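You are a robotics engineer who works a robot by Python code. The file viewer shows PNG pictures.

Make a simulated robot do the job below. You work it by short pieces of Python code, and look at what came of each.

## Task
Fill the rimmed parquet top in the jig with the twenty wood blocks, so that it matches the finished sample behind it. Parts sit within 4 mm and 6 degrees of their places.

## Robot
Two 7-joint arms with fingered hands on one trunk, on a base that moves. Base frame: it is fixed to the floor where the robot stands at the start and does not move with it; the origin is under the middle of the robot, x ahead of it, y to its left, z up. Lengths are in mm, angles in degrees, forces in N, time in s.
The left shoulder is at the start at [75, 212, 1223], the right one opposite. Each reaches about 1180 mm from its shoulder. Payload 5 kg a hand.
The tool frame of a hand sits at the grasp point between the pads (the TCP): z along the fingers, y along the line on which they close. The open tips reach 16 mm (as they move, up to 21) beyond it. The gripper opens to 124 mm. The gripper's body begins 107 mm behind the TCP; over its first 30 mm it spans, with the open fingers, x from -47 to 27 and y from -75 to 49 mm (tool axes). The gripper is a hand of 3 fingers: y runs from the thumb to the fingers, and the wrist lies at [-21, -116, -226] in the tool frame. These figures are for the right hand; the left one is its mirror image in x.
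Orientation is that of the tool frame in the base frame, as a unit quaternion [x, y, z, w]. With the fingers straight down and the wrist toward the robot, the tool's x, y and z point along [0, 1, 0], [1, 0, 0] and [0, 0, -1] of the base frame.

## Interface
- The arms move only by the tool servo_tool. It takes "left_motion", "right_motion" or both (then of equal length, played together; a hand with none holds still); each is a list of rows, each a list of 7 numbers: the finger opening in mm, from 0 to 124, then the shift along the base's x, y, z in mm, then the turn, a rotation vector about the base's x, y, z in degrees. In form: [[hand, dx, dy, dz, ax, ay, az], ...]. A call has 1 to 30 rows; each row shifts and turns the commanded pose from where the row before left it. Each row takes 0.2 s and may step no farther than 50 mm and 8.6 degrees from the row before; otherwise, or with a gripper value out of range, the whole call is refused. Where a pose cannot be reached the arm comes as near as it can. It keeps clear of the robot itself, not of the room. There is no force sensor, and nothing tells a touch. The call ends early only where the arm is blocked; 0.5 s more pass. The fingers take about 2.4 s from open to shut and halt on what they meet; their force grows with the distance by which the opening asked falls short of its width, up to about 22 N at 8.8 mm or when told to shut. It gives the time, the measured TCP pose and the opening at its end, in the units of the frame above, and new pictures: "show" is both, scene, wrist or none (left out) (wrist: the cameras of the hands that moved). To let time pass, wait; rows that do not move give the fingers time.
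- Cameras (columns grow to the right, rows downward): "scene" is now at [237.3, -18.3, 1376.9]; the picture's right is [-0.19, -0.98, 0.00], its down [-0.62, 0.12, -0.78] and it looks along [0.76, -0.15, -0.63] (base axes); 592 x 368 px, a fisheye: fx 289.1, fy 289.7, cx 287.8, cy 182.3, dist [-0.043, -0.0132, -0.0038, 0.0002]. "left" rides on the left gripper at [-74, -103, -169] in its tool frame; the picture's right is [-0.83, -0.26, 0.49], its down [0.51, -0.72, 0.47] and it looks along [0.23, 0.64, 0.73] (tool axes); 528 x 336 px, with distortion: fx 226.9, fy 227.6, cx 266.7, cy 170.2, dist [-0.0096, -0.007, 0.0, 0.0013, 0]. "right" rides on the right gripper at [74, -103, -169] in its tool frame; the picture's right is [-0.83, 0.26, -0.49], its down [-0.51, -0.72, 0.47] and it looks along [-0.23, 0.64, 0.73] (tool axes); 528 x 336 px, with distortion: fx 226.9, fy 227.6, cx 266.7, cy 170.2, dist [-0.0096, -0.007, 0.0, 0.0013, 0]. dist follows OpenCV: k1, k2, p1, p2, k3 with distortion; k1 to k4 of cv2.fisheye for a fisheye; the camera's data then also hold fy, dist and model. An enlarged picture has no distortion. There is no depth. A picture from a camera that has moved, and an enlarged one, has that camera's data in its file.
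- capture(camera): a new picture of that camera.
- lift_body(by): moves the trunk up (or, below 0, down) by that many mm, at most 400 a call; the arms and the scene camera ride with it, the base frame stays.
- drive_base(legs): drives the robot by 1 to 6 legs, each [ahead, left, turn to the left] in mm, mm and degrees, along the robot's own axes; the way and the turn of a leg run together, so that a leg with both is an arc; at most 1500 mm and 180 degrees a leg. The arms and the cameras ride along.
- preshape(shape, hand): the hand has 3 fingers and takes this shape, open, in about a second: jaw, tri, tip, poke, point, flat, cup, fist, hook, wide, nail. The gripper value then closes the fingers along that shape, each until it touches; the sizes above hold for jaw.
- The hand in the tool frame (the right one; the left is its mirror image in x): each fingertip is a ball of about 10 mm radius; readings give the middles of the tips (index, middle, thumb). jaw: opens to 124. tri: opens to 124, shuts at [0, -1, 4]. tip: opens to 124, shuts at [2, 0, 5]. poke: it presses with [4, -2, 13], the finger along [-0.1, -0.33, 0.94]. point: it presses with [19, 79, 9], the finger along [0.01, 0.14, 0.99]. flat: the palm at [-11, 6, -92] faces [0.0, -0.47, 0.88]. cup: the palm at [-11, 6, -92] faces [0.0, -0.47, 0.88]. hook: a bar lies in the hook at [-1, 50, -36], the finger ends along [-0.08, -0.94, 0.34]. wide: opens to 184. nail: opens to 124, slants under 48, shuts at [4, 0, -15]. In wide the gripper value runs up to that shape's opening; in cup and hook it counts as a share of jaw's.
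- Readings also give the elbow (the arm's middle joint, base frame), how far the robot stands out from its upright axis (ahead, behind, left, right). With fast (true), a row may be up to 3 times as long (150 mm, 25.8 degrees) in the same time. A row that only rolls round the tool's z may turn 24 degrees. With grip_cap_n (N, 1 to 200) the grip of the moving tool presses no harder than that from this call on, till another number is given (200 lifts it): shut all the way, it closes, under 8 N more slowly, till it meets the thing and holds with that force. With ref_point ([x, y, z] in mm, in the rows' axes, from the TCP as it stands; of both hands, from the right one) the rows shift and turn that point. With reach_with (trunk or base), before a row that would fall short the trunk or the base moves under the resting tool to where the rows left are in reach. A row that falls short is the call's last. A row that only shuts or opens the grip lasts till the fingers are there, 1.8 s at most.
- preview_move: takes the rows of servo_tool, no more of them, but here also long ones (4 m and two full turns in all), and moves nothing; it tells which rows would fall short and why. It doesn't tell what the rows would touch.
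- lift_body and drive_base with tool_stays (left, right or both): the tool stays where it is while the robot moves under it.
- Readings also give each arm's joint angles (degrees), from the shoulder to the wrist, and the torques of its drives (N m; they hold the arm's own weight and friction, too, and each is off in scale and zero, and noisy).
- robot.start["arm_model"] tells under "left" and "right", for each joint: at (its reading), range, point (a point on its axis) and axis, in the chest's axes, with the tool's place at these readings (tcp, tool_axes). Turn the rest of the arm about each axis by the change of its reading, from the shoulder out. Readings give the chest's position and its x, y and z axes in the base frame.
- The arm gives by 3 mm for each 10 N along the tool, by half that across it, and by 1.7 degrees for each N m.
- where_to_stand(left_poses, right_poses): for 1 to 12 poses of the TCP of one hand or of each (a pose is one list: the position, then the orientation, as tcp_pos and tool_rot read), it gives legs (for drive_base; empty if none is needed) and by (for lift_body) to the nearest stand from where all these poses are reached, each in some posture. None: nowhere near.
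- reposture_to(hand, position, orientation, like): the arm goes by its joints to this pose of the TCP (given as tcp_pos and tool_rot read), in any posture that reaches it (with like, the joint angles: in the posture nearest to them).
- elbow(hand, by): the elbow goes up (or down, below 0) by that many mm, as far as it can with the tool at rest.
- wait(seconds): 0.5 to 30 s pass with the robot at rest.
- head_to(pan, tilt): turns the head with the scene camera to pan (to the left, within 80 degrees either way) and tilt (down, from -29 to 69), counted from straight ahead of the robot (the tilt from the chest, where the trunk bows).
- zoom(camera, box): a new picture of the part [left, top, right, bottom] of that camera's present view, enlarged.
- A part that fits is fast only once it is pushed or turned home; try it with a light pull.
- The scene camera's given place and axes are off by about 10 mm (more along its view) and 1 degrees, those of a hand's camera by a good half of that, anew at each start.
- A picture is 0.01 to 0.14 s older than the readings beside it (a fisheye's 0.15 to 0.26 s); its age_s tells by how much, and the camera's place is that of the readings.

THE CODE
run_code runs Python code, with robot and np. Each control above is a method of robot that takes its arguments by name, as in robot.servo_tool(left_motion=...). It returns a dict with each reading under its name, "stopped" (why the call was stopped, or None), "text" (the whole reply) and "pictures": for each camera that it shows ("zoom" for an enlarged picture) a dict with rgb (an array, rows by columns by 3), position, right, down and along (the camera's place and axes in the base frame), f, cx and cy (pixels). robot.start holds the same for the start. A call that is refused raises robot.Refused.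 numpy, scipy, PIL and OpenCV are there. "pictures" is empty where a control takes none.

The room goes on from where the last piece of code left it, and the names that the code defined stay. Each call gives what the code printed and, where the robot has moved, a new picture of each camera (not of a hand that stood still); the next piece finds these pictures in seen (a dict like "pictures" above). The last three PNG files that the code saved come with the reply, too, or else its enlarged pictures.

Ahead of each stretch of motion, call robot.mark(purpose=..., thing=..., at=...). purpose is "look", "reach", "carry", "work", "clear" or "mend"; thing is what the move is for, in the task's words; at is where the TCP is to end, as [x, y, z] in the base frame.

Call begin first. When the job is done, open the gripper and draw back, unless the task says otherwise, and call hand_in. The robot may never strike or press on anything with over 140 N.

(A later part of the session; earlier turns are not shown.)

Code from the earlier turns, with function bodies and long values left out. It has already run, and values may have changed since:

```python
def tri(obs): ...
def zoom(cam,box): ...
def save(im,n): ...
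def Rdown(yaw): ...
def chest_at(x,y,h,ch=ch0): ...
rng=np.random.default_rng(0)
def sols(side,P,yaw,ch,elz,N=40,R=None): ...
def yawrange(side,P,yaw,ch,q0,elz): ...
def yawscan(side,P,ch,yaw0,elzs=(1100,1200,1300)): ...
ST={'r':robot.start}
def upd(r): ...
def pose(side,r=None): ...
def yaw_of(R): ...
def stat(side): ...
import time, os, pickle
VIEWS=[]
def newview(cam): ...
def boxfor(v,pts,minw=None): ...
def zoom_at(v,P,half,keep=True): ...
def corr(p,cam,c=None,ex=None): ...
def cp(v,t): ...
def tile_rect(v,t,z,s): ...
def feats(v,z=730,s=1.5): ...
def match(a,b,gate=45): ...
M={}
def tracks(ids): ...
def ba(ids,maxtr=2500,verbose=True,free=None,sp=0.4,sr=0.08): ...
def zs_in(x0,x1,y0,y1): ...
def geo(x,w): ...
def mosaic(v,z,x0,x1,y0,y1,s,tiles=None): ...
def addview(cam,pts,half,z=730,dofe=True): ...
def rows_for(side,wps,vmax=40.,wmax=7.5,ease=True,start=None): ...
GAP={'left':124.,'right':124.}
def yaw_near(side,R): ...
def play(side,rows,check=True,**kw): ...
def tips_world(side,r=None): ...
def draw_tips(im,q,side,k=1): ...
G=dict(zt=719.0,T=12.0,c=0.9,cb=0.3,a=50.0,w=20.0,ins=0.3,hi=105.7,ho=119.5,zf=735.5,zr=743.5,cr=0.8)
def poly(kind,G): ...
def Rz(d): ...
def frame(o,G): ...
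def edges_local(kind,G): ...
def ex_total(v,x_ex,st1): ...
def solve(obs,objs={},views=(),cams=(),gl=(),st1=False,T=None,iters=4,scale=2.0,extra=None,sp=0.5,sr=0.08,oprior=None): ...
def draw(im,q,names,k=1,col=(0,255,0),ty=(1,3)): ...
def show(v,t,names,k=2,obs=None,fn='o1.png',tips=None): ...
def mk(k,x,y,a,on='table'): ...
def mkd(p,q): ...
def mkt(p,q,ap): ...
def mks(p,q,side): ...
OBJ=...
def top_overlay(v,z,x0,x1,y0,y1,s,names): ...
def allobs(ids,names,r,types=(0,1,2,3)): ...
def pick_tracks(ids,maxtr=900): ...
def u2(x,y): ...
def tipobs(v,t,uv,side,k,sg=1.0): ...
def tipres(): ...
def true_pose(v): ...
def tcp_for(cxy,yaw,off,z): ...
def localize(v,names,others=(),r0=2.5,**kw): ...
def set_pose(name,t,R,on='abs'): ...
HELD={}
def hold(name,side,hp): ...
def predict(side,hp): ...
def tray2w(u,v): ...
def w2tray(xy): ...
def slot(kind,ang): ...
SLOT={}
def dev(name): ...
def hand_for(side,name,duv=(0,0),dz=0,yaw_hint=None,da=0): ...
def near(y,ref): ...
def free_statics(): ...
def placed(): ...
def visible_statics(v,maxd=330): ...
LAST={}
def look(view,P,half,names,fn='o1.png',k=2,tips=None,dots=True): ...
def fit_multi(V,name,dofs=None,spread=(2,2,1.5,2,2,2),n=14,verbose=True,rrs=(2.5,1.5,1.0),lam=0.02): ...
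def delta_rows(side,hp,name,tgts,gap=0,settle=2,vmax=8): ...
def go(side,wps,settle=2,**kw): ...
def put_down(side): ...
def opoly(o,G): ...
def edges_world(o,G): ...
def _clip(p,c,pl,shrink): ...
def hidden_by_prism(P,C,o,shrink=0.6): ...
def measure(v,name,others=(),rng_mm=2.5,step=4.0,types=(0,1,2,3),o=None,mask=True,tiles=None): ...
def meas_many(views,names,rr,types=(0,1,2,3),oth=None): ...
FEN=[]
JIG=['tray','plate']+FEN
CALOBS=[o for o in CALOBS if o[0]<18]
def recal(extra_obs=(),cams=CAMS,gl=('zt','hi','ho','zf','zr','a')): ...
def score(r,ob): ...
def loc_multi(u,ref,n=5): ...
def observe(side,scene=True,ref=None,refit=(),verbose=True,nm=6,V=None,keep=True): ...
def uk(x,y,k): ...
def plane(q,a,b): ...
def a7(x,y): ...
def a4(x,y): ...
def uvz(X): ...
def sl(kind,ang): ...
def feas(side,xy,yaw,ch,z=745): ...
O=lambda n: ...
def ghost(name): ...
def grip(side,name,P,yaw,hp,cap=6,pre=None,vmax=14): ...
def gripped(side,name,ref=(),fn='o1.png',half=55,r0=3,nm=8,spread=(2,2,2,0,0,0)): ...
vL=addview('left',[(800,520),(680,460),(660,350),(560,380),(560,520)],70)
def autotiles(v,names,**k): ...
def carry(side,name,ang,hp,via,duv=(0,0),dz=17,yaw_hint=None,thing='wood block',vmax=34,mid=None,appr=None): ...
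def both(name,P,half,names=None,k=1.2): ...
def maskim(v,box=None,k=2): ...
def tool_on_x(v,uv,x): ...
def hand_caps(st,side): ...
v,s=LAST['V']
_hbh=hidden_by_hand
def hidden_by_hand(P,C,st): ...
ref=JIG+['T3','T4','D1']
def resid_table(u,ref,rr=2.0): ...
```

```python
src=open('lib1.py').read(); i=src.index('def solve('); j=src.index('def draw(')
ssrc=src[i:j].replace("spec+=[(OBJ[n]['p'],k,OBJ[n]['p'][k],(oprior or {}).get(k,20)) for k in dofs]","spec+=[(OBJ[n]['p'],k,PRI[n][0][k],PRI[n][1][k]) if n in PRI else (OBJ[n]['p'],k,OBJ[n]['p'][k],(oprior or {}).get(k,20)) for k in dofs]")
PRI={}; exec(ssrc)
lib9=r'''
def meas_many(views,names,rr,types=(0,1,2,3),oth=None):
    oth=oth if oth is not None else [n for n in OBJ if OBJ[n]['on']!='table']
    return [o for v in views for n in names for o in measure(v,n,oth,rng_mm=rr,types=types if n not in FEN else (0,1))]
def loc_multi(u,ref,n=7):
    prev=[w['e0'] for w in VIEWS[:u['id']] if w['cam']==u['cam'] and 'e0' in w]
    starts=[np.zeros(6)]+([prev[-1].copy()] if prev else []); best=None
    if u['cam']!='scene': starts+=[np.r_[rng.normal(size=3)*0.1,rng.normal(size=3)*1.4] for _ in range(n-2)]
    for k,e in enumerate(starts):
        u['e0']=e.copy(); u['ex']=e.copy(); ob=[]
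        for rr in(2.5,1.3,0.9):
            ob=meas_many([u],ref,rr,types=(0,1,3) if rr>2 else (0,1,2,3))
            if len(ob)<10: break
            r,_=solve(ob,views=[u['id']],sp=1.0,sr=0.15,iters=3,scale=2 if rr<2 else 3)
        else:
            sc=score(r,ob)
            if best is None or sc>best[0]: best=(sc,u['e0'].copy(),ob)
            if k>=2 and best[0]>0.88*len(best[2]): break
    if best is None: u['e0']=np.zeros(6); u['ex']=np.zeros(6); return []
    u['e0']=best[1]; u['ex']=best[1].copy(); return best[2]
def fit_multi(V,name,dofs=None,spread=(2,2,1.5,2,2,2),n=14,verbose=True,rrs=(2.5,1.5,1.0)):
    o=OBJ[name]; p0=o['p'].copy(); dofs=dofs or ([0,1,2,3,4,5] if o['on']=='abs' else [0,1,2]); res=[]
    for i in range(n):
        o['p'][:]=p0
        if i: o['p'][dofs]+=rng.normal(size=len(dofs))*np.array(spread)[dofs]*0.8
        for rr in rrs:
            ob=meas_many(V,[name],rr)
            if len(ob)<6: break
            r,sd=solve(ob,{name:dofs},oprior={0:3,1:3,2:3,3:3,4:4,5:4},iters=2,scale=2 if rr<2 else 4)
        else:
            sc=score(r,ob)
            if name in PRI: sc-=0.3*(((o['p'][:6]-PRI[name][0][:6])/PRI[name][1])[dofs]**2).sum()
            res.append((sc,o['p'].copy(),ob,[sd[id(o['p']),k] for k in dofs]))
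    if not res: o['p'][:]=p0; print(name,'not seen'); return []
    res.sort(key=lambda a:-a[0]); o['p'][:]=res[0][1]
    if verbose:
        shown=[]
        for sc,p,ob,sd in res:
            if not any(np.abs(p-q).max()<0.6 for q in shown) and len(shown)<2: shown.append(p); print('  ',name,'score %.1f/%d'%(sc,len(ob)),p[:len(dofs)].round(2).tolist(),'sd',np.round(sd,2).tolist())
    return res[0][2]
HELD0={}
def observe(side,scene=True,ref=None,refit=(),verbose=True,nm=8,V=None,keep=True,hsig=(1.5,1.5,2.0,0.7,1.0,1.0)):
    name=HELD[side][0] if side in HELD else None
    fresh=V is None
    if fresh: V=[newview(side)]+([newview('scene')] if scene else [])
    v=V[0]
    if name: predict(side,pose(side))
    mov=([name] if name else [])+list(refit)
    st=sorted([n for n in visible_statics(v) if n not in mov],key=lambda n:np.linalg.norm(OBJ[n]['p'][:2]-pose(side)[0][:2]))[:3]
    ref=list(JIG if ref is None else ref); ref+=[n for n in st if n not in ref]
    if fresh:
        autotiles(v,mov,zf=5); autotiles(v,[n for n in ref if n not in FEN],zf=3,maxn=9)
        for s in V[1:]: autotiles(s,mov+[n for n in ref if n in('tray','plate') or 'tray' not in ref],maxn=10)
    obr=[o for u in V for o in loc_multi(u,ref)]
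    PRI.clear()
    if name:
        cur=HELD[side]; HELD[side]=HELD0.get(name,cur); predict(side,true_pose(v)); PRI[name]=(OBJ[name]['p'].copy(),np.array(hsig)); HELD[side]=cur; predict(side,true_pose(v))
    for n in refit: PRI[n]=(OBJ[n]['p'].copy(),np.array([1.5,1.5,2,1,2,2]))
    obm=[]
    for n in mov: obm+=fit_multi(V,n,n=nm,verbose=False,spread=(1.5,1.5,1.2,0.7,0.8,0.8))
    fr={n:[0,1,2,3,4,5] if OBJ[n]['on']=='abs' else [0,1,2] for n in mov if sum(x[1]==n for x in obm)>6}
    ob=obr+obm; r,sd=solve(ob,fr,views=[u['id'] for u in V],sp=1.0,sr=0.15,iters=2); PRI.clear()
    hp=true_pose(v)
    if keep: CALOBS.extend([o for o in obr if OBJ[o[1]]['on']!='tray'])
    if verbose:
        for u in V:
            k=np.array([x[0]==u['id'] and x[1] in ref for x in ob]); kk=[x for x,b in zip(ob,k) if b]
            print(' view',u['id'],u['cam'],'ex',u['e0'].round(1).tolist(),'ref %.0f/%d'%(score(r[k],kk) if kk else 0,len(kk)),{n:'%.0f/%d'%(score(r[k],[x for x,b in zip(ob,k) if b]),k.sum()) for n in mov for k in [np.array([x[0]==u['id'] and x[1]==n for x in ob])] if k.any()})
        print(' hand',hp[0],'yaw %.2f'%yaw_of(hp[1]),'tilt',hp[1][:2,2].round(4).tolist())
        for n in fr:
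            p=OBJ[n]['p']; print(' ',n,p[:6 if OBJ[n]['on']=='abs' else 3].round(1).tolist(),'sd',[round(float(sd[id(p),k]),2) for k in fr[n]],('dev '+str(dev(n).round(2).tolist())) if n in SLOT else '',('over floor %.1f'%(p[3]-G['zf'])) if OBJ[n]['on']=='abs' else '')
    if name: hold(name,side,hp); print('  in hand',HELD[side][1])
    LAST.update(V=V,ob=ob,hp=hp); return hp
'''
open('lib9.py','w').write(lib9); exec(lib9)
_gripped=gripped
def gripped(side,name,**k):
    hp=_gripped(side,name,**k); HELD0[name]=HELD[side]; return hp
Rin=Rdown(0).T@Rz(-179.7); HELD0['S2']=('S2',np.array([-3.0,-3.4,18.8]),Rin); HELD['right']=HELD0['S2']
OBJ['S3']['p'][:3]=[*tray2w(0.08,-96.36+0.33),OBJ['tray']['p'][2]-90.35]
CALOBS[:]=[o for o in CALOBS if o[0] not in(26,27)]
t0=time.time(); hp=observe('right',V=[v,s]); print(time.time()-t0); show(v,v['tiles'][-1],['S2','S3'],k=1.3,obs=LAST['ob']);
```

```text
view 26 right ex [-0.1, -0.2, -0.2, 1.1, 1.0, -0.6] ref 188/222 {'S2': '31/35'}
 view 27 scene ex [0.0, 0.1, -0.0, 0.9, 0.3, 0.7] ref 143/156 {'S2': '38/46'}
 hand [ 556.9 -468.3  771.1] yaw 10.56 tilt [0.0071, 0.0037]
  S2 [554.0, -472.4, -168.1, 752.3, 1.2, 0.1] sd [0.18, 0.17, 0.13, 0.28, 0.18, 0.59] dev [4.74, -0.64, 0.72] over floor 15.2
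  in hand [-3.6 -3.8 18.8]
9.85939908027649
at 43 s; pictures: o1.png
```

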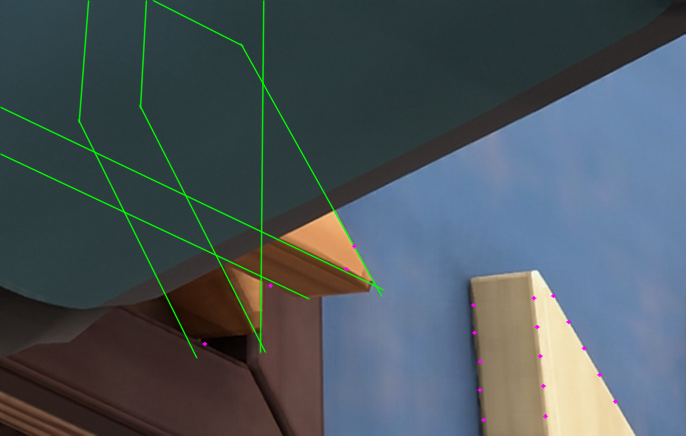

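```python
play('right',delta_rows('right',hp,'S2',[(1.3,2.8,0,13.0)])); stat('right')
hp=observe('right'); both('S2',[*tray2w(-96,20),750],70,['S2'],k=0.9)
```

```text
right p [ 551.6 -465.5  770.3] yaw 10.23 z [0.007, 0.005, -1.0] gap 16.3 jaw tips [[7.8, 15.7, 4.5], [-16.1, 17.1, 4.3], [0.8, -21.2, 3.7]] q [86.4, 93.3, -96.4, 134.0, 25.1, -36.9, 62.9] elb [160.6, -771.8, 1213.9] t 43.6
 view 28 right ex [-0.0, -0.1, 0.0, 0.6, 0.1, -0.2] ref 223/260 {'S2': '28/36'}
 view 29 scene ex [0.0, -0.0, 0.0, -1.0, -0.0, 0.3] ref 152/164 {'S2': '31/37'}
 hand [ 552.5 -465.4  770.3] yaw 10.25 tilt [0.008, 0.0045]
  S2 [550.5, -469.7, -168.5, 751.8, 0.3, -0.5] sd [0.19, 0.17, 0.13, 0.31, 0.2, 0.62] dev [1.79, 2.74, 0.33] over floor 14.7
  in hand [-4.  -2.9 18.5]
at 44 s; pictures: scene, right, o1.png
```

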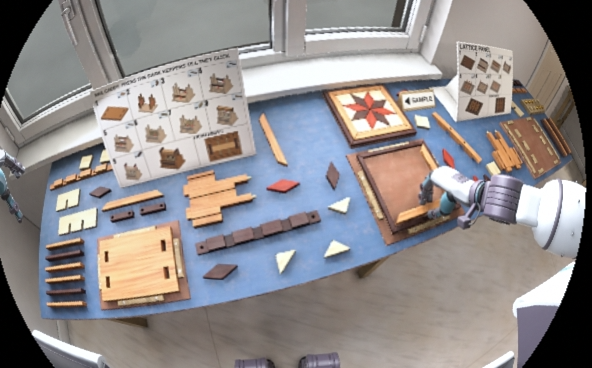

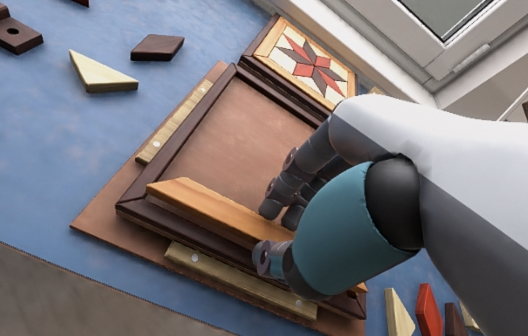

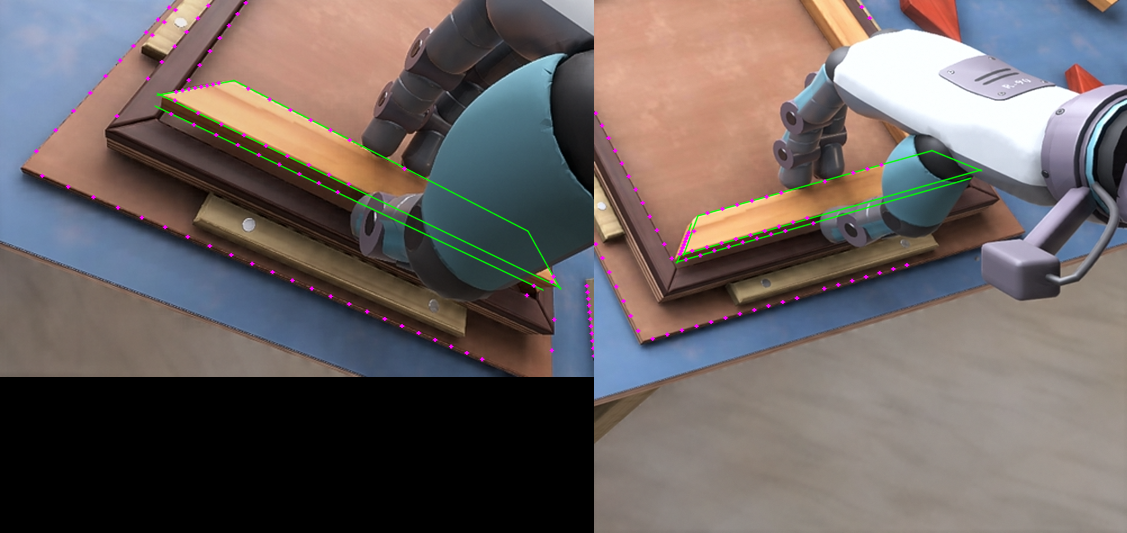

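```python
def set_down(side,name,hp,tgts,open_to,thing='wood block',lift=True):
    play(side,delta_rows(side,hp,name,tgts,settle=1,vmax=5)); stat(side)
    robot.mark(purpose='clear',thing=thing,at=(pose(side)[0]+[0,0,25]).tolist())
    play(side,[[open_to,0,0,0,0,0,0]]); put_down(side)
    du,dv,da,_=tgts[-1]; s_=slot(OBJ[name]['k'],SLOT[name]); OBJ[name]['p'][:2]=tray2w(s_[0]+du*0.5,s_[1]+dv*0.5)
def leave(side,to,yaw,gap,thing,at,mid=None,up=30,appr=(0,0,30),vmax=40):
    p0,R0=pose(side); y0=yaw_near(side,R0); robot.mark(purpose='reach',thing=thing,at=list(map(float,at))); g0=GAP[side]
    go(side,[(p0+[0,0,up],y0,g0)]+[(np.array(p,float),y,gap) for p,y in(mid or [])]+[(np.array(to)+appr,yaw,gap),(to,yaw,gap)],vmax=vmax); stat(side)
set_down('right','S2',hp,[(1.5,2.6,0,5.4),(-1.6,0.2,0,5.4)],31,thing='border strip')
o=OBJ['S1']['p']; yw=o[2]+180; Pg=tcp_for(o[:2],yw,(-2,21),G['zt']+19.5); Ph=tcp_for(o[:2],yw,(-2,33),G['zt']+42)
leave('right',Ph,yw,70,'border strip',Pg,appr=(0,-45,25))
hp=observe('right',ref=['S1'],scene=False)
def check(names,ref=None,fn='o1.png',k=1.3,nm=8,half=105,center=(0,0),show_all=True):
    s=newview('scene'); autotiles(s,list(names)+['tray','plate'],maxn=10); obr=loc_multi(s,JIG); ob=[]
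    for n in names:
        PRI[n]=(OBJ[n]['p'].copy(),np.array([1.5,1.5,2,1,2,2])); o=fit_multi([s],n,n=nm,verbose=False,spread=(1.2,1.2,1.2,0,0,0)); PRI.clear(); ob+=o
        if o: r,_=solve(o,{n:[0,1,2]},iters=1,oprior={0:.01,1:.01,2:.01}); print(' ',n,'dev',dev(n).round(2).tolist(),'%.0f/%d'%(score(r,o),len(o)))
    LAST.update(S=s,ob=ob)
    if fn: look(s,[*tray2w(*center),745],half,names if show_all else [],fn,k=k)
check(['S2','S3'])
```

```text
right p [ 547.4 -467.   763.7] yaw 9.82 z [0.001, 0.007, -1.0] gap 16.4 jaw tips [[7.8, 15.7, 4.5], [-16.4, 17.1, 4.3], [-0.2, -19.3, 3.0]] q [85.7, 93.2, -96.8, 133.7, 23.4, -36.6, 64.5] elb [158.8, -768.8, 1213.8] t 44.6
right p [ 834.9 -114.1  761.1] yaw 106.21 z [0.002, 0.0, -1.0] gap 68.9 jaw tips [[9.3, 43.7, 5.4], [-15.8, 45.1, 4.9], [-0.9, -45.4, 4.3]] q [99.9, 30.7, -89.0, 75.1, 112.7, -62.6, -73.2] elb [561.8, -504.3, 1088.5] t 50.1
 view 30 right ex [-0.1, 0.0, 0.1, -0.0, -1.4, 0.1] ref 100/108 {}
 hand [ 834.7 -115.7  761.1] yaw 106.31 tilt [0.0019, -0.0013]
  S2 dev [0.5, 2.18, 0.44] 56/59
  S3 dev [-0.03, 0.08, -0.38] 59/76
at 50 s; pictures: scene, right, o1.png
```

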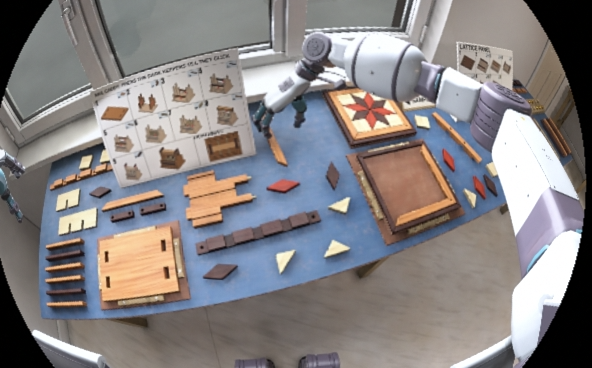

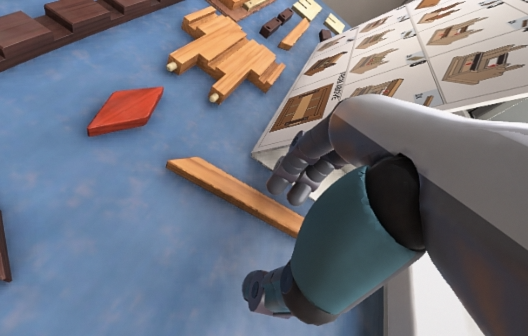

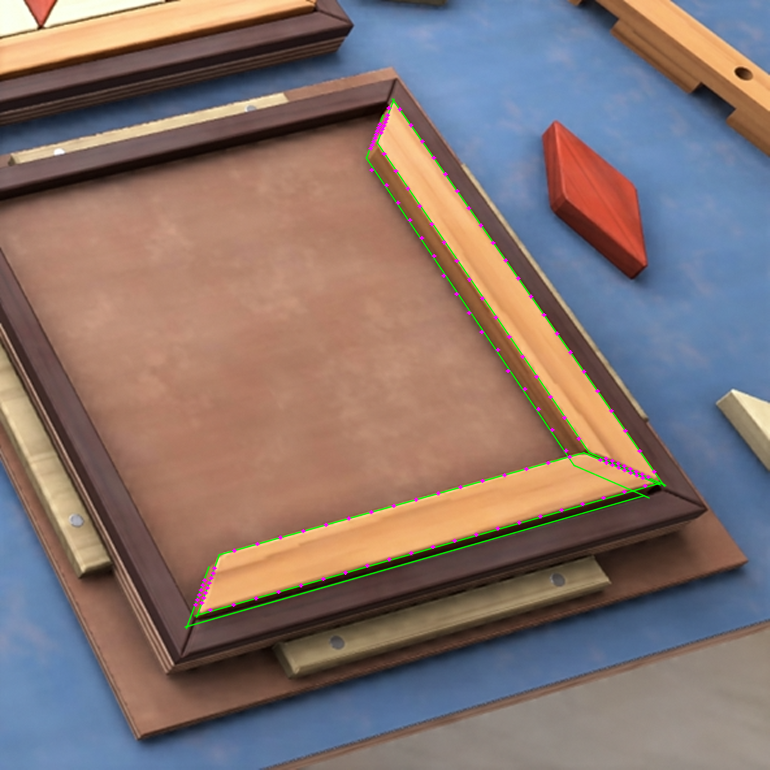

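```python
o=OBJ['S1']['p']; yw=o[2]+180; Pg=tcp_for(o[:2],yw,(-2,20),G['zt']+19.7)
grip('right','S1',Pg,yw,hp,cap=6,pre=[(Pg+[0,0,17],yw,70)],vmax=9)
ghost('S1'); old=OBJ['S1_0']['p'].copy()
p,R=pose('right'); OBJ['S1']['p'][:2]+=(R@[0,-23.3,0])[:2]
_g=ghost; ghost=lambda n:None
hp=gripped('right','S1',nm=14); ghost=_g
```

```text
right p [827.7 -98.7 739.6] yaw 106.80 z [0.002, 0.0, -1.0] gap 12.4 jaw tips [[9.0, 13.6, 5.3], [-16.1, 15.9, 5.4], [-0.2, -22.3, 4.7]] q [98.2, 29.3, -88.9, 74.4, 111.4, -61.5, -73.3] elb [565.3, -493.0, 1076.5] t 54.2
   S1 score 24.0/29 [833.27, -101.11, -67.75] sd [0.23, 0.15, 0.17]
   S1 score 10.1/25 [837.93, -102.0, -71.84] sd [0.5, 0.27, 0.43]
 view 32 ['R1'] 60 ex [0.6, -0.4, -0.5] hand [828.2 -98.9 739.2] in hand [-4.1 -3.6 20. ] angle -174.7
at 54 s; pictures: scene, right, o1.png
```

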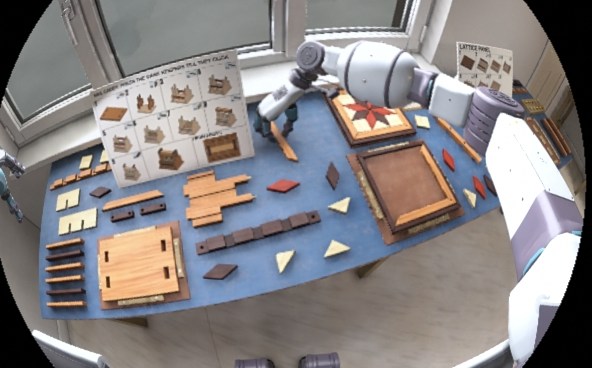

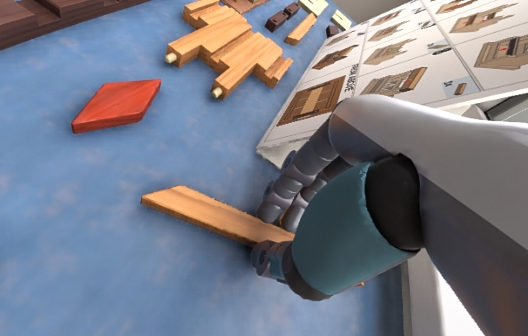

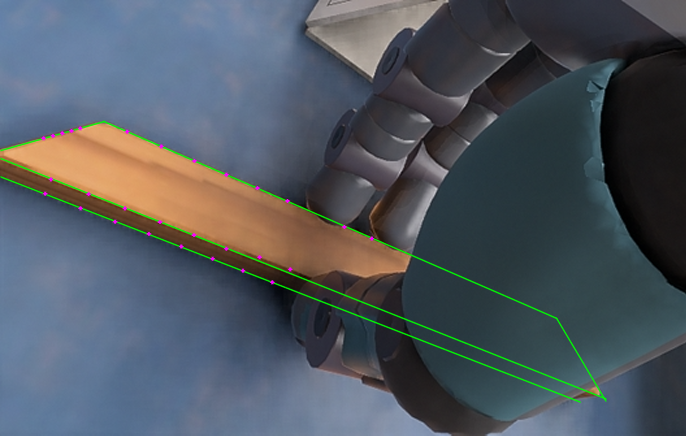

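```python
SLOT['S1']=0; P,Rh=hand_for('right','S1',(0,0),17,186); print(P,yaw_of(Rh))
robot.mark(purpose='carry',thing='border strip',at=(P-[0,0,10]).tolist())
p0=hp[0]
go('right',[(p0+[0,-4,14],106.8,0),(p0+[-10,-60,50],107,0),([800,-300,803],130,0),([775,-520,803],186,0)],vmax=34,start=hp,settle=0); stat('right')
o=OBJ['S4']['p']; yw=o[2]+180; Pg=tcp_for(o[:2],yw,(2,-2),G['zt']+19.5); Ph=Pg+[0,0,30]
robot.mark(purpose='reach',thing='border strip',at=Pg.tolist())
go('left',[(Ph+[-25,25,60],yw,40),(Ph,yw,40)]); stat('left')
predict('right',pose('right'))
v=newview('left'); autotiles(v,['S4','D4','Q3','Q4'],zf=4); 
for P_ in[(690,200),(600,200),(560,120),(680,100),(740,250),(590,300)]: zoom_at(v,[*P_,730],45)
t=zoom('left',[180,130,400,300]); show(v,t,['S4'],k=2,tips='left');
```

```text
[ 735.2 -440.   774.1] -174.1828053762317
right p [ 773.1 -521.2  803.4] yaw -174.41 z [0.0, -0.003, -1.0] gap 0.0 jaw tips [[8.8, 4.6, 5.0], [-16.2, 4.0, 3.3], [0.0, -8.8, 3.3]] q [106.7, 49.3, -95.5, 72.4, 98.5, -109.4, -161.1] elb [487.5, -630.4, 1149.2] t 57.8
left p [651.5 319.8 767.2] yaw 11.20 z [0.002, -0.001, -1.0] gap 39.4 jaw tips [[-7.3, 28.6, 4.5], [14.6, 28.2, 5.0], [-0.3, -30.9, 3.5]] q [115.4, 80.7, -120.2, 126.2, 26.6, -52.7, 84.4] elb [258.4, 599.1, 1200.2] t 60.5
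at 61 s; pictures: scene, right, left, o1.png
```

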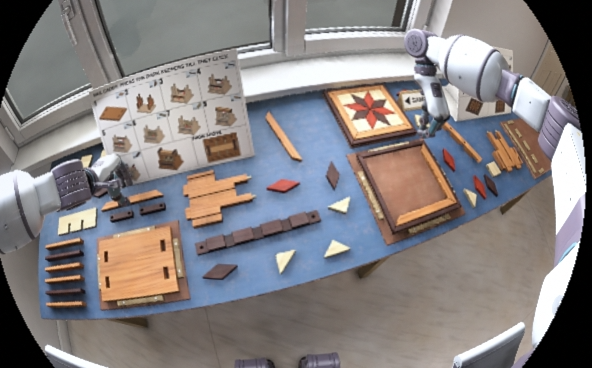

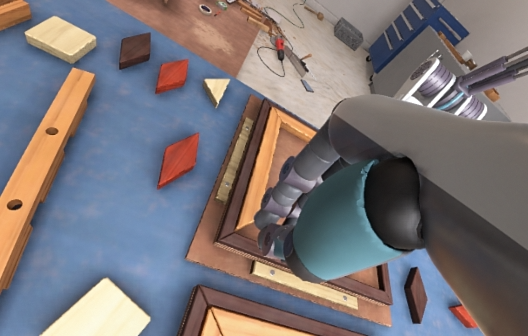

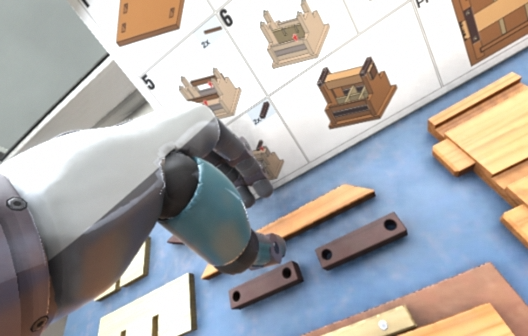

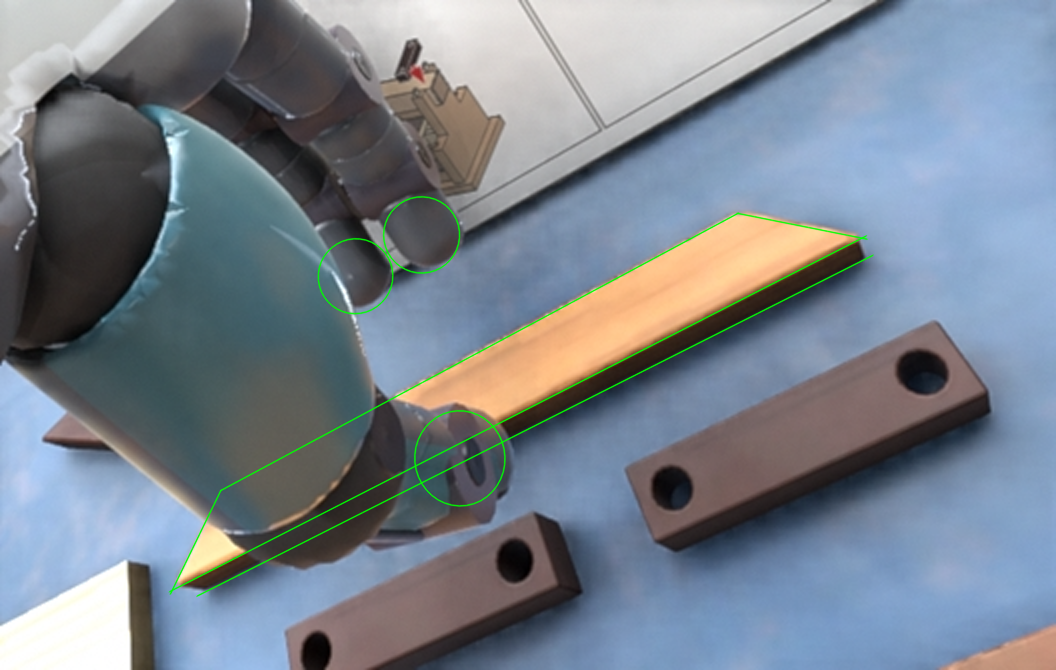

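```python
HELD.pop('right'); HELD0.pop('S1'); OBJ['S1']['on']='table'; OBJ['S1']['p'][:]=[833.3,-101.1,-67.75,0,0,0]; SLOT.pop('S1')
tipobs(v,t,uk(427,233,2),'left',0,1.2); tipobs(v,t,uk(463,455,2),'left',2,1.5)
vL2=v; feats(v)
for u in VIEWS[:-1]:
    if 'B' in u and u is not v: M[u['id'],v['id']]=match(u,v,25)
CALOBS+=loc_multi(vL2,['S4','D4']); CALOBS+=loc_multi(vL,['S4','D4','Q3','Q4'])
TR=pick_tracks([u['id'] for u in VIEWS if 'B' in u and 'e0' in u],1100)
recal()
qa=cp(v,t); qb=cp(vL,vL['tiles'][2])
for a,b in(((540,513),(352,261)),((626,469),(425,253))):
    Xe,e=tri([(qa,uk(*a,2)),(qb,b)]); o=OBJ['S4']['p']; print(Xe,np.round(e,1),'rel strip',(Rz(o[2]+180).T@(Xe-[o[0],o[1],0]))[:2])
s=newview('scene'); autotiles(s,['S1','R1','D1','T3'],maxn=5); loc_multi(s,['R1','D1','T3']); ob=fit_multi([s],'S1',n=20,spread=(4,4,3,0,0,0)); LAST['ob']=ob
look(s,[835,-100,730],80,['S1'],k=1);
```

```text
{'zt': 719.34, 'hi': 107.8, 'ho': 120.73, 'zf': 737.16, 'zr': 745.96, 'a': 50.01} tray [643.41, -453.89, 11.18]
scene [ -0.28   1.04   0.35  -6.31   3.75 -22.27] [0.04 0.05 0.05 0.58 0.61 0.79]
left [-0.23  0.   -0.3  -0.93 -0.96 -7.77] [0.09 0.1  0.08 0.73 0.78 0.96]
right [ 0.37 -0.46  0.29  0.   -3.74 19.35] [0.04 0.04 0.05 0.38 0.41 0.75]
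1 right [ 0.   -0.02  0.01  0.07 -1.   -1.05] yaw -0
2 left [-0.    0.01  0.05  0.15  0.21 -0.08] yaw 30
4 right [0.02 0.04 0.01 0.01 0.26 0.28] yaw 4
5 left [-0.01 -0.03 -0.03 -0.12 -0.46  0.35] yaw 34
7 right [-0.04 -0.04 -0.02 -0.26  0.03 -0.51] yaw 50
8 right [ 0.05 -0.01  0.09  0.17 -1.11  0.32] yaw 100
10 right [-0.02 -0.06  0.11  0.62  0.2   1.3 ] yaw 99
11 right [-0.07  0.07  0.   -1.81  1.05 -0.65] yaw 99
14 right [ 0.03  0.03 -0.07 -0.15  0.82 -0.05] yaw 101
16 right [ 0.02  0.03 -0.05  0.01  1.   -0.4 ] yaw 100
20 right [-0.04 -0.03 -0.02 -0.23  0.07  0.35] yaw 100
22 left [ 0.01  0.03 -0.05  0.08 -0.01 -0.41] yaw 30
24 right [ 0.02  0.04  0.06  0.37 -0.35  0.95] yaw 84
25 right [ 0.    0.12 -0.12 -0.33 -0.59  0.7 ] yaw 84
26 right [-0.03 -0.11 -0.12  0.99  0.68 -0.4 ] yaw 11
28 right [-0.03 -0.04  0.03  0.34  0.11 -0.15] yaw 10
30 right [-0.05 -0.02  0.08 -0.33 -1.08  0.03] yaw 106
32 right [ 0.02 -0.03  0.05  0.43 -0.06 -0.59] yaw 107
33 left [-0.02  0.    0.04 -0.28  0.1  -0.06] yaw 11
[613.3 310.4 731.9] [0.2 0.2] rel strip [-35.8  -8.2]
[618.9 288.  728.8] [0.2 0.2] rel strip [-34.6 -31.3]
   S1 score 28.9/44 [832.74, -106.72, -69.82] sd [0.33, 0.18, 0.17]
   S1 score 27.6/41 [830.59, -107.39, -64.29] sd [0.36, 0.21, 0.17]
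at 61 s; pictures: o1.png
```

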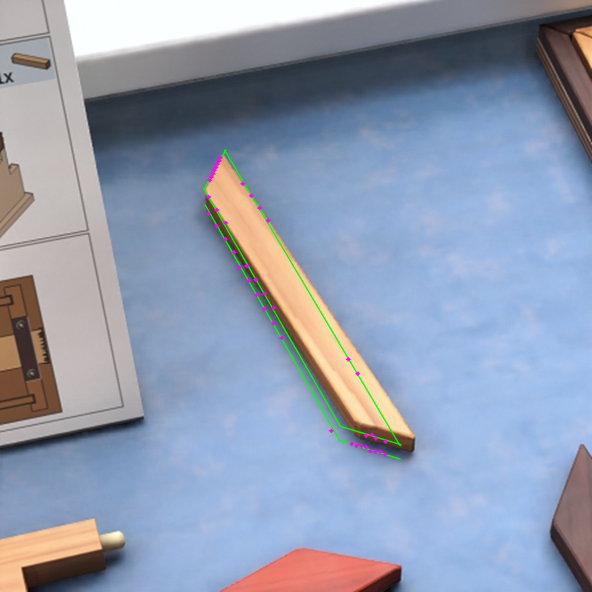

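```python
OBJ['S1']['p'][:3]=[833,-109,-67]; fit_multi([s],'S1',n=8,spread=(2,2,1,0,0,0))
hp=true_pose(vL2); o=OBJ['S4']['p']; yw=o[2]+180; Pg=tcp_for(o[:2],yw,(5,-3),G['zt']+17.5)
go('left',[(Pg+[0,0,11],yw,30)],vmax=10,start=hp); stat('left')
hp=observe('left',scene=False,ref=['S4']); print('err',(hp[0]-Pg)@hp[1])
v=LAST['V'][0]; t=zoom('left',[200,150,340,300]); show(v,t,['S4'],k=1.5,tips='left');
```

```text
S1 score 71.5/77 [832.67, -110.45, -66.94] sd [0.21, 0.1, 0.08]
   S1 score 33.3/54 [831.52, -109.69, -65.7] sd [0.34, 0.21, 0.14]
left p [649.7 324.5 750.3] yaw 11.20 z [0.002, -0.001, -1.0] gap 27.8 jaw tips [[-8.5, 23.4, 5.0], [14.9, 24.8, 5.1], [0.9, -25.0, 3.5]] q [113.4, 80.1, -120.4, 125.0, 24.3, -51.5, 86.2] elb [261.0, 601.3, 1196.7] t 62.0
 view 35 left ex [0.0, -0.0, -0.0, 0.5, 0.2, 0.1] ref 33/37 {}
 hand [650.3 324.8 750.5] yaw 11.19 tilt [0.0021, -0.0009]
err [  3.7   0.3 -13.6]
at 62 s; pictures: scene, left, o1.png
```

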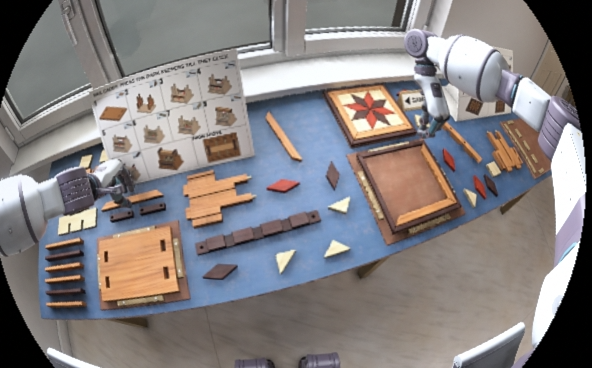

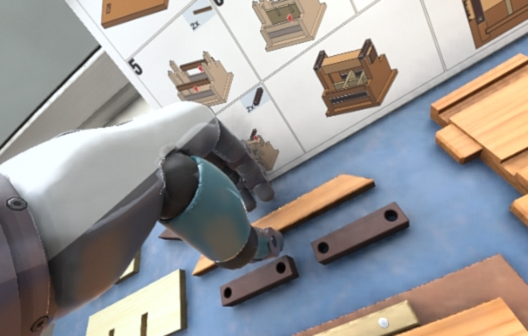

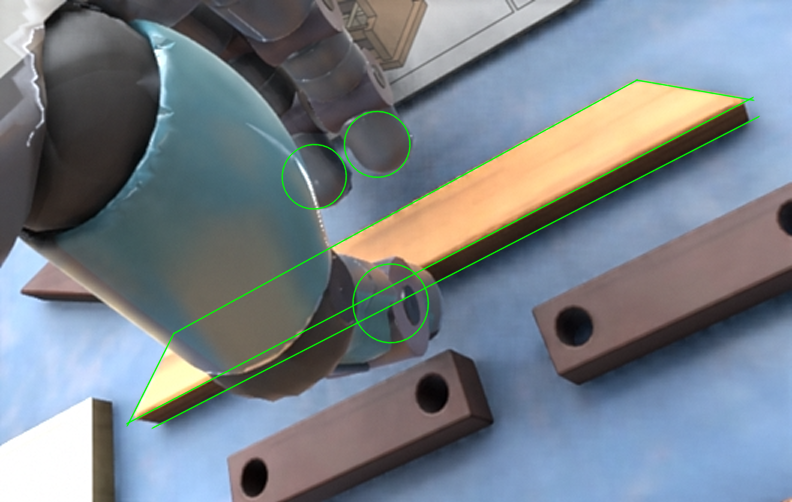

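```python
CMD={}
_play=play
def play(side,rows,check=True,**kw):
    p0=pose(side)[0]; d=np.array(rows)[:,1:4].sum(0); r=_play(side,rows,check,**kw)
    if side in CMD: CMD[side]=CMD[side]+d
    else: CMD[side]=p0+d
    if np.abs(d).max()>0: print('   moved',pose(side)[0]-p0,'asked',d,'off cmd',pose(side)[0]-CMD[side])
    return r
def small(side,d,gap=None,dyaw=0,settle=2,vmax=8):
    n=max(1,int(np.ceil(np.linalg.norm(d)/vmax))); g=GAP[side] if gap is None else gap
    return play(side,[[float(g),*map(float,np.array(d)/n),0,0,float(dyaw)/n]]*n+[[float(g),0,0,0,0,0,0]]*settle)
def descend_grip(side,name,P,hp,cap=4,tol=(1.8,1.5,0.9),ref=None,dyaw=0):
    small(side,P-hp[0],dyaw=dyaw)
    hp=observe(side,scene=False,ref=ref or [name],verbose=False); e=(hp[0]-P)@hp[1]; print(' down err',e,'reading z',pose(side)[0][2]-G['zt'],'vision z %.1f'%(hp[0][2]-G['zt']))
    if np.any(np.abs(e)>np.array(tol)*2.5): raise RuntimeError('too far off')
    rows=[]
    if np.any(np.abs(e)>tol): rows=[[GAP[side],*map(float,P-hp[0]),0,0,0],[GAP[side],0,0,0,0,0,0]]
    play(side,rows+[[0,0,0,0,0,0,0]]*2,grip_cap_n=cap); stat(side)
Pg=tcp_for(o[:2],yw,(3.5,-2.5),G['zt']+17.3)
descend_grip('left','S4',Pg,hp,tol=(3,1.5,0.9)); hp=gripped('left','S4')
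```

```text
moved [ -0.5  -2.2 -13.4] asked [ -0.3  -2.3 -13.8] off cmd [-0.2  0.1  0.4]
 down err [-0.7 -0.5 -0.1] reading z 17.559010355217424 vision z 17.4
left p [646.8 321.5 736.7] yaw 11.20 z [-0.001, -0.002, -1.0] gap 18.2 jaw tips [[-8.0, 18.6, 4.5], [14.7, 18.2, 5.3], [0.2, -21.0, 3.6]] q [111.7, 79.0, -120.4, 124.2, 22.4, -51.1, 88.1] elb [272.6, 596.7, 1186.3] t 64.5
   S4 score 27.9/36 [645.12, 326.03, -168.29] sd [0.15, 0.19, 0.13]
   S4 score 25.1/32 [645.86, 325.35, -169.14] sd [0.25, 0.21, 0.22]
 view 37 [] 0 ex [0.0, 0.0, 0.0] hand [646.8 321.5 736.7] in hand [ 4.8 -0.7 17.4] angle -179.5
at 65 s; pictures: scene, left, o1.png
```

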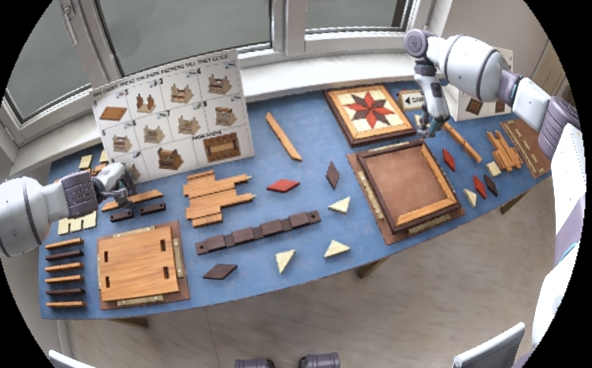

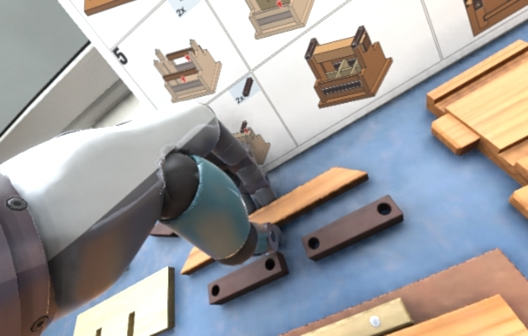

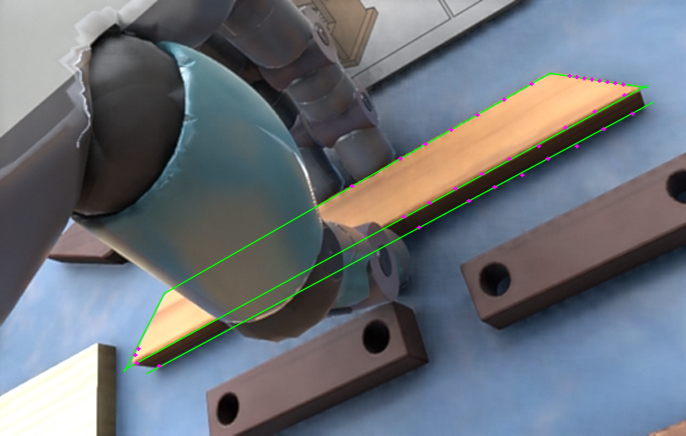

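```python
def lift_check(side,hp,d=(0,0,16),n=3):
    g0=ST['r'][side+'_finger_gap']; w=np.array([0.2,0.35,0.45]) if n==3 else np.ones(n)/n
    play(side,[[0.0,*map(float,np.array(d)*k),0,0,0] for k in w]); g=ST['r'][side+'_finger_gap']; print(' gap',g0,'->',g)
    if g<g0-4.5: raise RuntimeError('lost it')
    return (hp[0]+np.array(d),hp[1])
SLOT['S4']=90; P,_=hand_for('left','S4',(4,-0.8),7,-79); robot.mark(purpose='carry',thing='border strip',at=P.tolist())
hp=lift_check('left',hp)
carry('left','S4',90,hp,[(-10,-10,25),(-70,-110,50,-5)],duv=(4,-0.8),yaw_hint=-79,thing='border strip',mid=[((590,-100,803),-45)])
hp=observe('left'); both('S4',[*tray2w(-30,96),750],80,['S4','S2'],k=1.0)
```

```text
moved [ 1.9 -0.2 15.4] asked [ 0.  0. 16.] off cmd [-0.7 -0.9 -0.4]
 gap 18.2 -> 18.3
to [ 624.3 -361.   771.5] -79.3
   moved [ -21.7 -681.3   18.7] asked [ -22.5 -682.5   18.8] off cmd [ 0.2  0.3 -0.5]
left p [ 627.  -360.   770.8] yaw -79.56 z [-0.004, -0.002, -1.0] gap 17.0 jaw tips [[-8.0, 18.6, 4.5], [14.7, 19.0, 5.6], [0.1, -20.3, 2.7]] q [117.9, 5.6, -118.0, 100.1, 63.2, -27.9, 31.9] elb [633.2, 148.9, 1204.5] t 70.8
 view 38 left ex [0.2, -0.1, 0.2, -0.2, 0.9, 1.3] ref 166/191 {'S4': '37/39'}
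 view 39 scene ex [-0.0, 0.0, -0.0, -0.1, 0.0, 0.3] ref 188/215 {'S4': '28/30'}
 hand [ 627.5 -358.2  772. ] yaw -79.33 tilt [-0.0015, 0.0008]
  S4 [633.2, -358.8, -259.7, 754.0, -1.2, 1.1] sd [0.19, 0.25, 0.16, 0.36, 0.24, 0.6] dev [8.47, -1.06, -0.89] over floor 16.8
  in hand [ 5.5  1.7 18. ]
at 71 s; pictures: scene, left, o1.png
```

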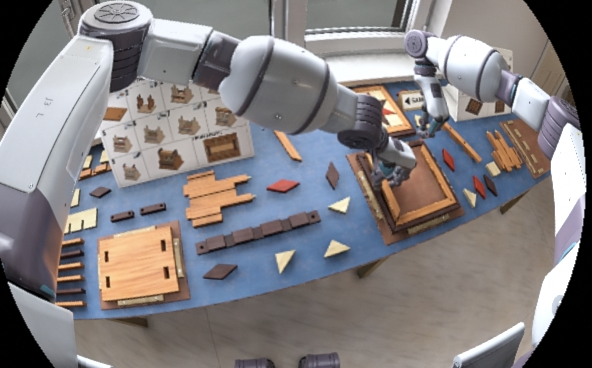

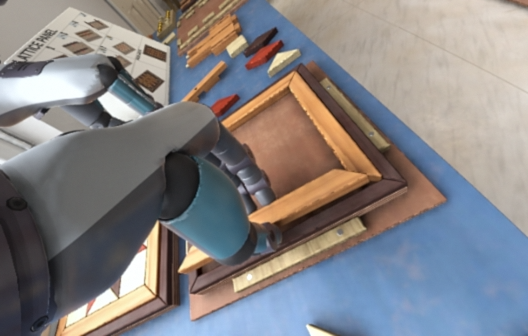

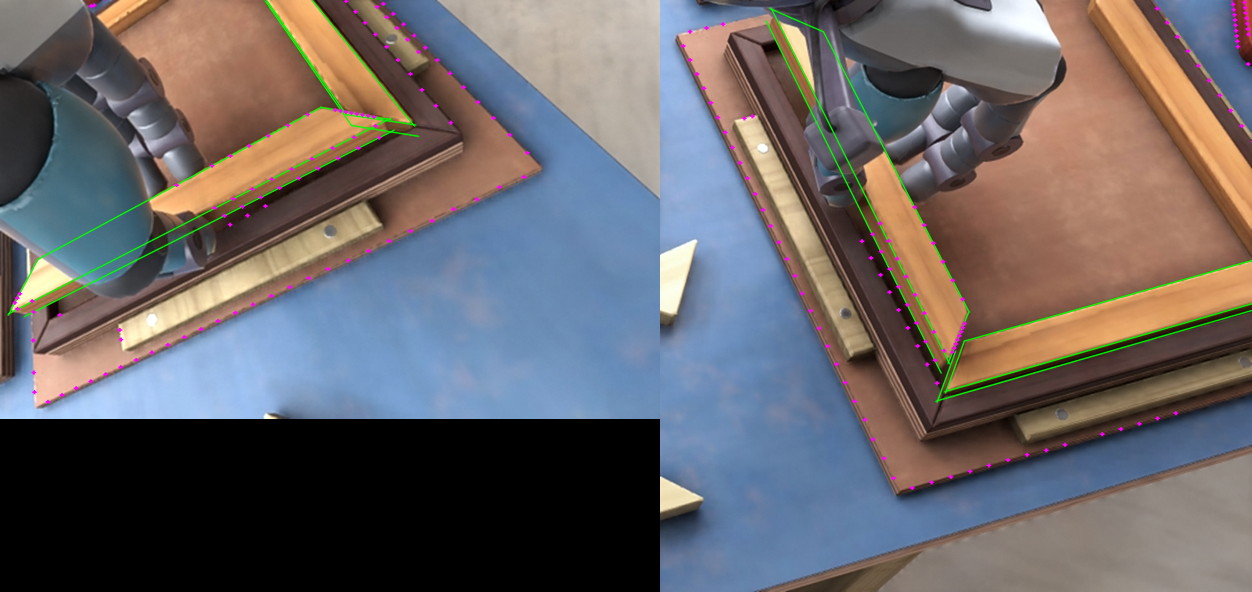

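```python
print('true-cmd',hp[0]-CMD['left'])
play('left',delta_rows('left',hp,'S4',[(3.4,-0.6,0,14.5)]))
hp=observe('left',refit=['S2']); print('true-cmd',hp[0]-CMD['left']); both('S4',[*tray2w(-70,96),750],40,['S4','S2'],k=0.9)
```

```text
true-cmd [0.7 2.1 0.7]
   moved [-5.1 -2.6 -2.9] asked [-5.1 -0.6 -2.3] off cmd [ 0.1 -1.7 -1.1]
 view 40 left ex [0.2, -0.1, 0.2, 0.7, 0.9, 0.8] ref 173/201 {'S4': '38/41', 'S2': '37/44'}
 view 41 scene ex [-0.0, 0.0, 0.1, -0.4, -0.1, 0.1] ref 173/196 {'S4': '25/27', 'S2': '43/45'}
 hand [ 623.3 -360.9  768.6] yaw -78.36 tilt [0.0111, -0.0019]
  S4 [628.2, -360.1, -258.7, 751.9, -1.7, 1.0] sd [0.18, 0.23, 0.15, 0.34, 0.22, 0.61] dev [3.3, -1.42, 0.09] over floor 14.7
  S2 [548.8, -470.0, -168.2] sd [0.08, 0.2, 0.05] dev [0.44, 2.5, 0.63] 
  in hand [ 4.8  0.2 16.8]
true-cmd [ 1.6  0.  -0.3]
at 72 s; pictures: scene, left, o1.png
```

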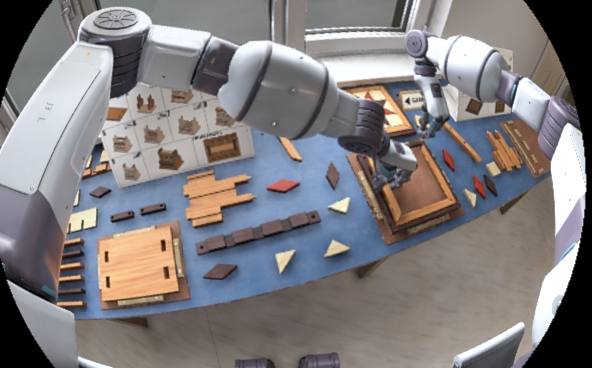

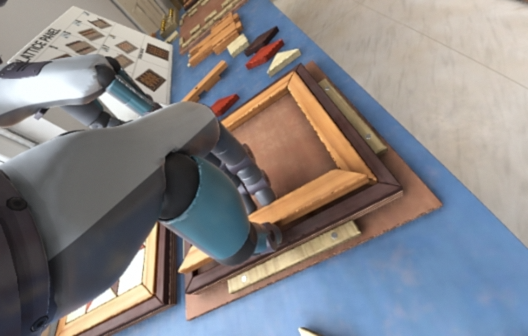

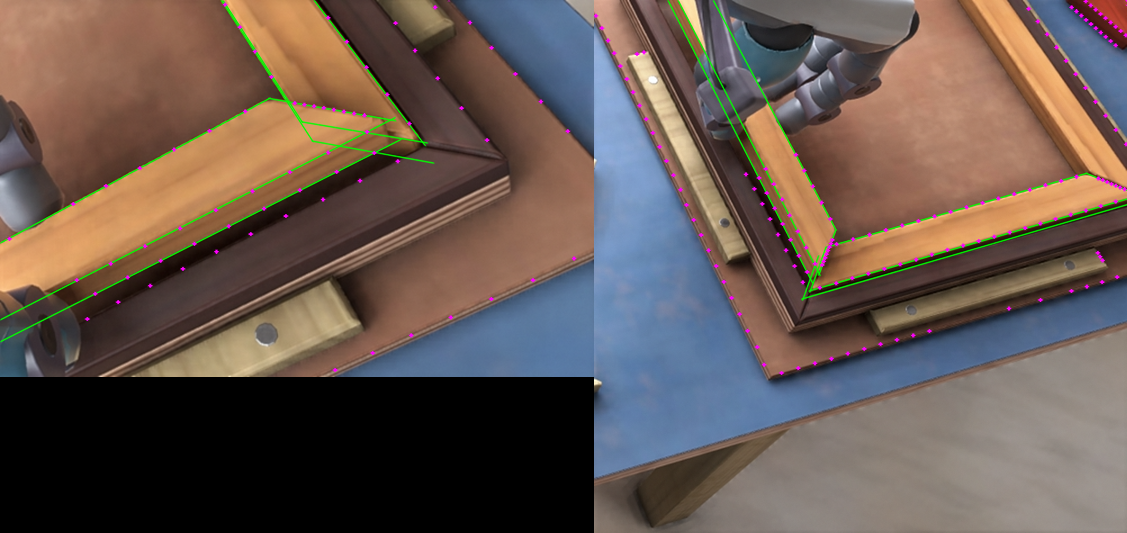

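```python
play('left',delta_rows('left',hp,'S4',[(3.3,-0.7,0,7.2),(-1.2,0.3,0,7.2)],vmax=4))
OBJ['S2']['p'][:2]=tray2w(-96.36,0.8)
hp=observe('left',refit=['S2']); print('true-cmd',hp[0]-CMD['left']); both('S4',[*tray2w(-70,96),750],40,['S4','S2'],k=0.9)
```

```text
moved [-3.1  2.6 -6. ] asked [-4.8  0.8 -7.5] off cmd [1.8 0.1 0.5]
 view 42 left ex [0.1, 0.0, 0.2, 1.1, -0.2, 0.2] ref 159/186 {'S4': '23/30', 'S2': '39/45'}
 view 43 scene ex [-0.0, 0.0, 0.0, -0.2, 0.3, -0.2] ref 188/208 {'S4': '18/20', 'S2': '42/45'}
 hand [ 620.1 -359.7  762. ] yaw -78.37 tilt [-0.0002, -0.0004]
  S4 [624.8, -358.3, -258.9, 745.0, -1.9, 2.4] sd [0.22, 0.28, 0.19, 0.38, 0.25, 0.7] dev [0.31, 1.04, -0.08] over floor 7.8
  S2 [548.9, -470.1, -168.2] sd [0.08, 0.21, 0.05] dev [0.46, 2.47, 0.59] 
  in hand [ 5.  -0.5 17. ]
true-cmd [3.1 0.4 0.5]
at 73 s; pictures: scene, left, o1.png
```

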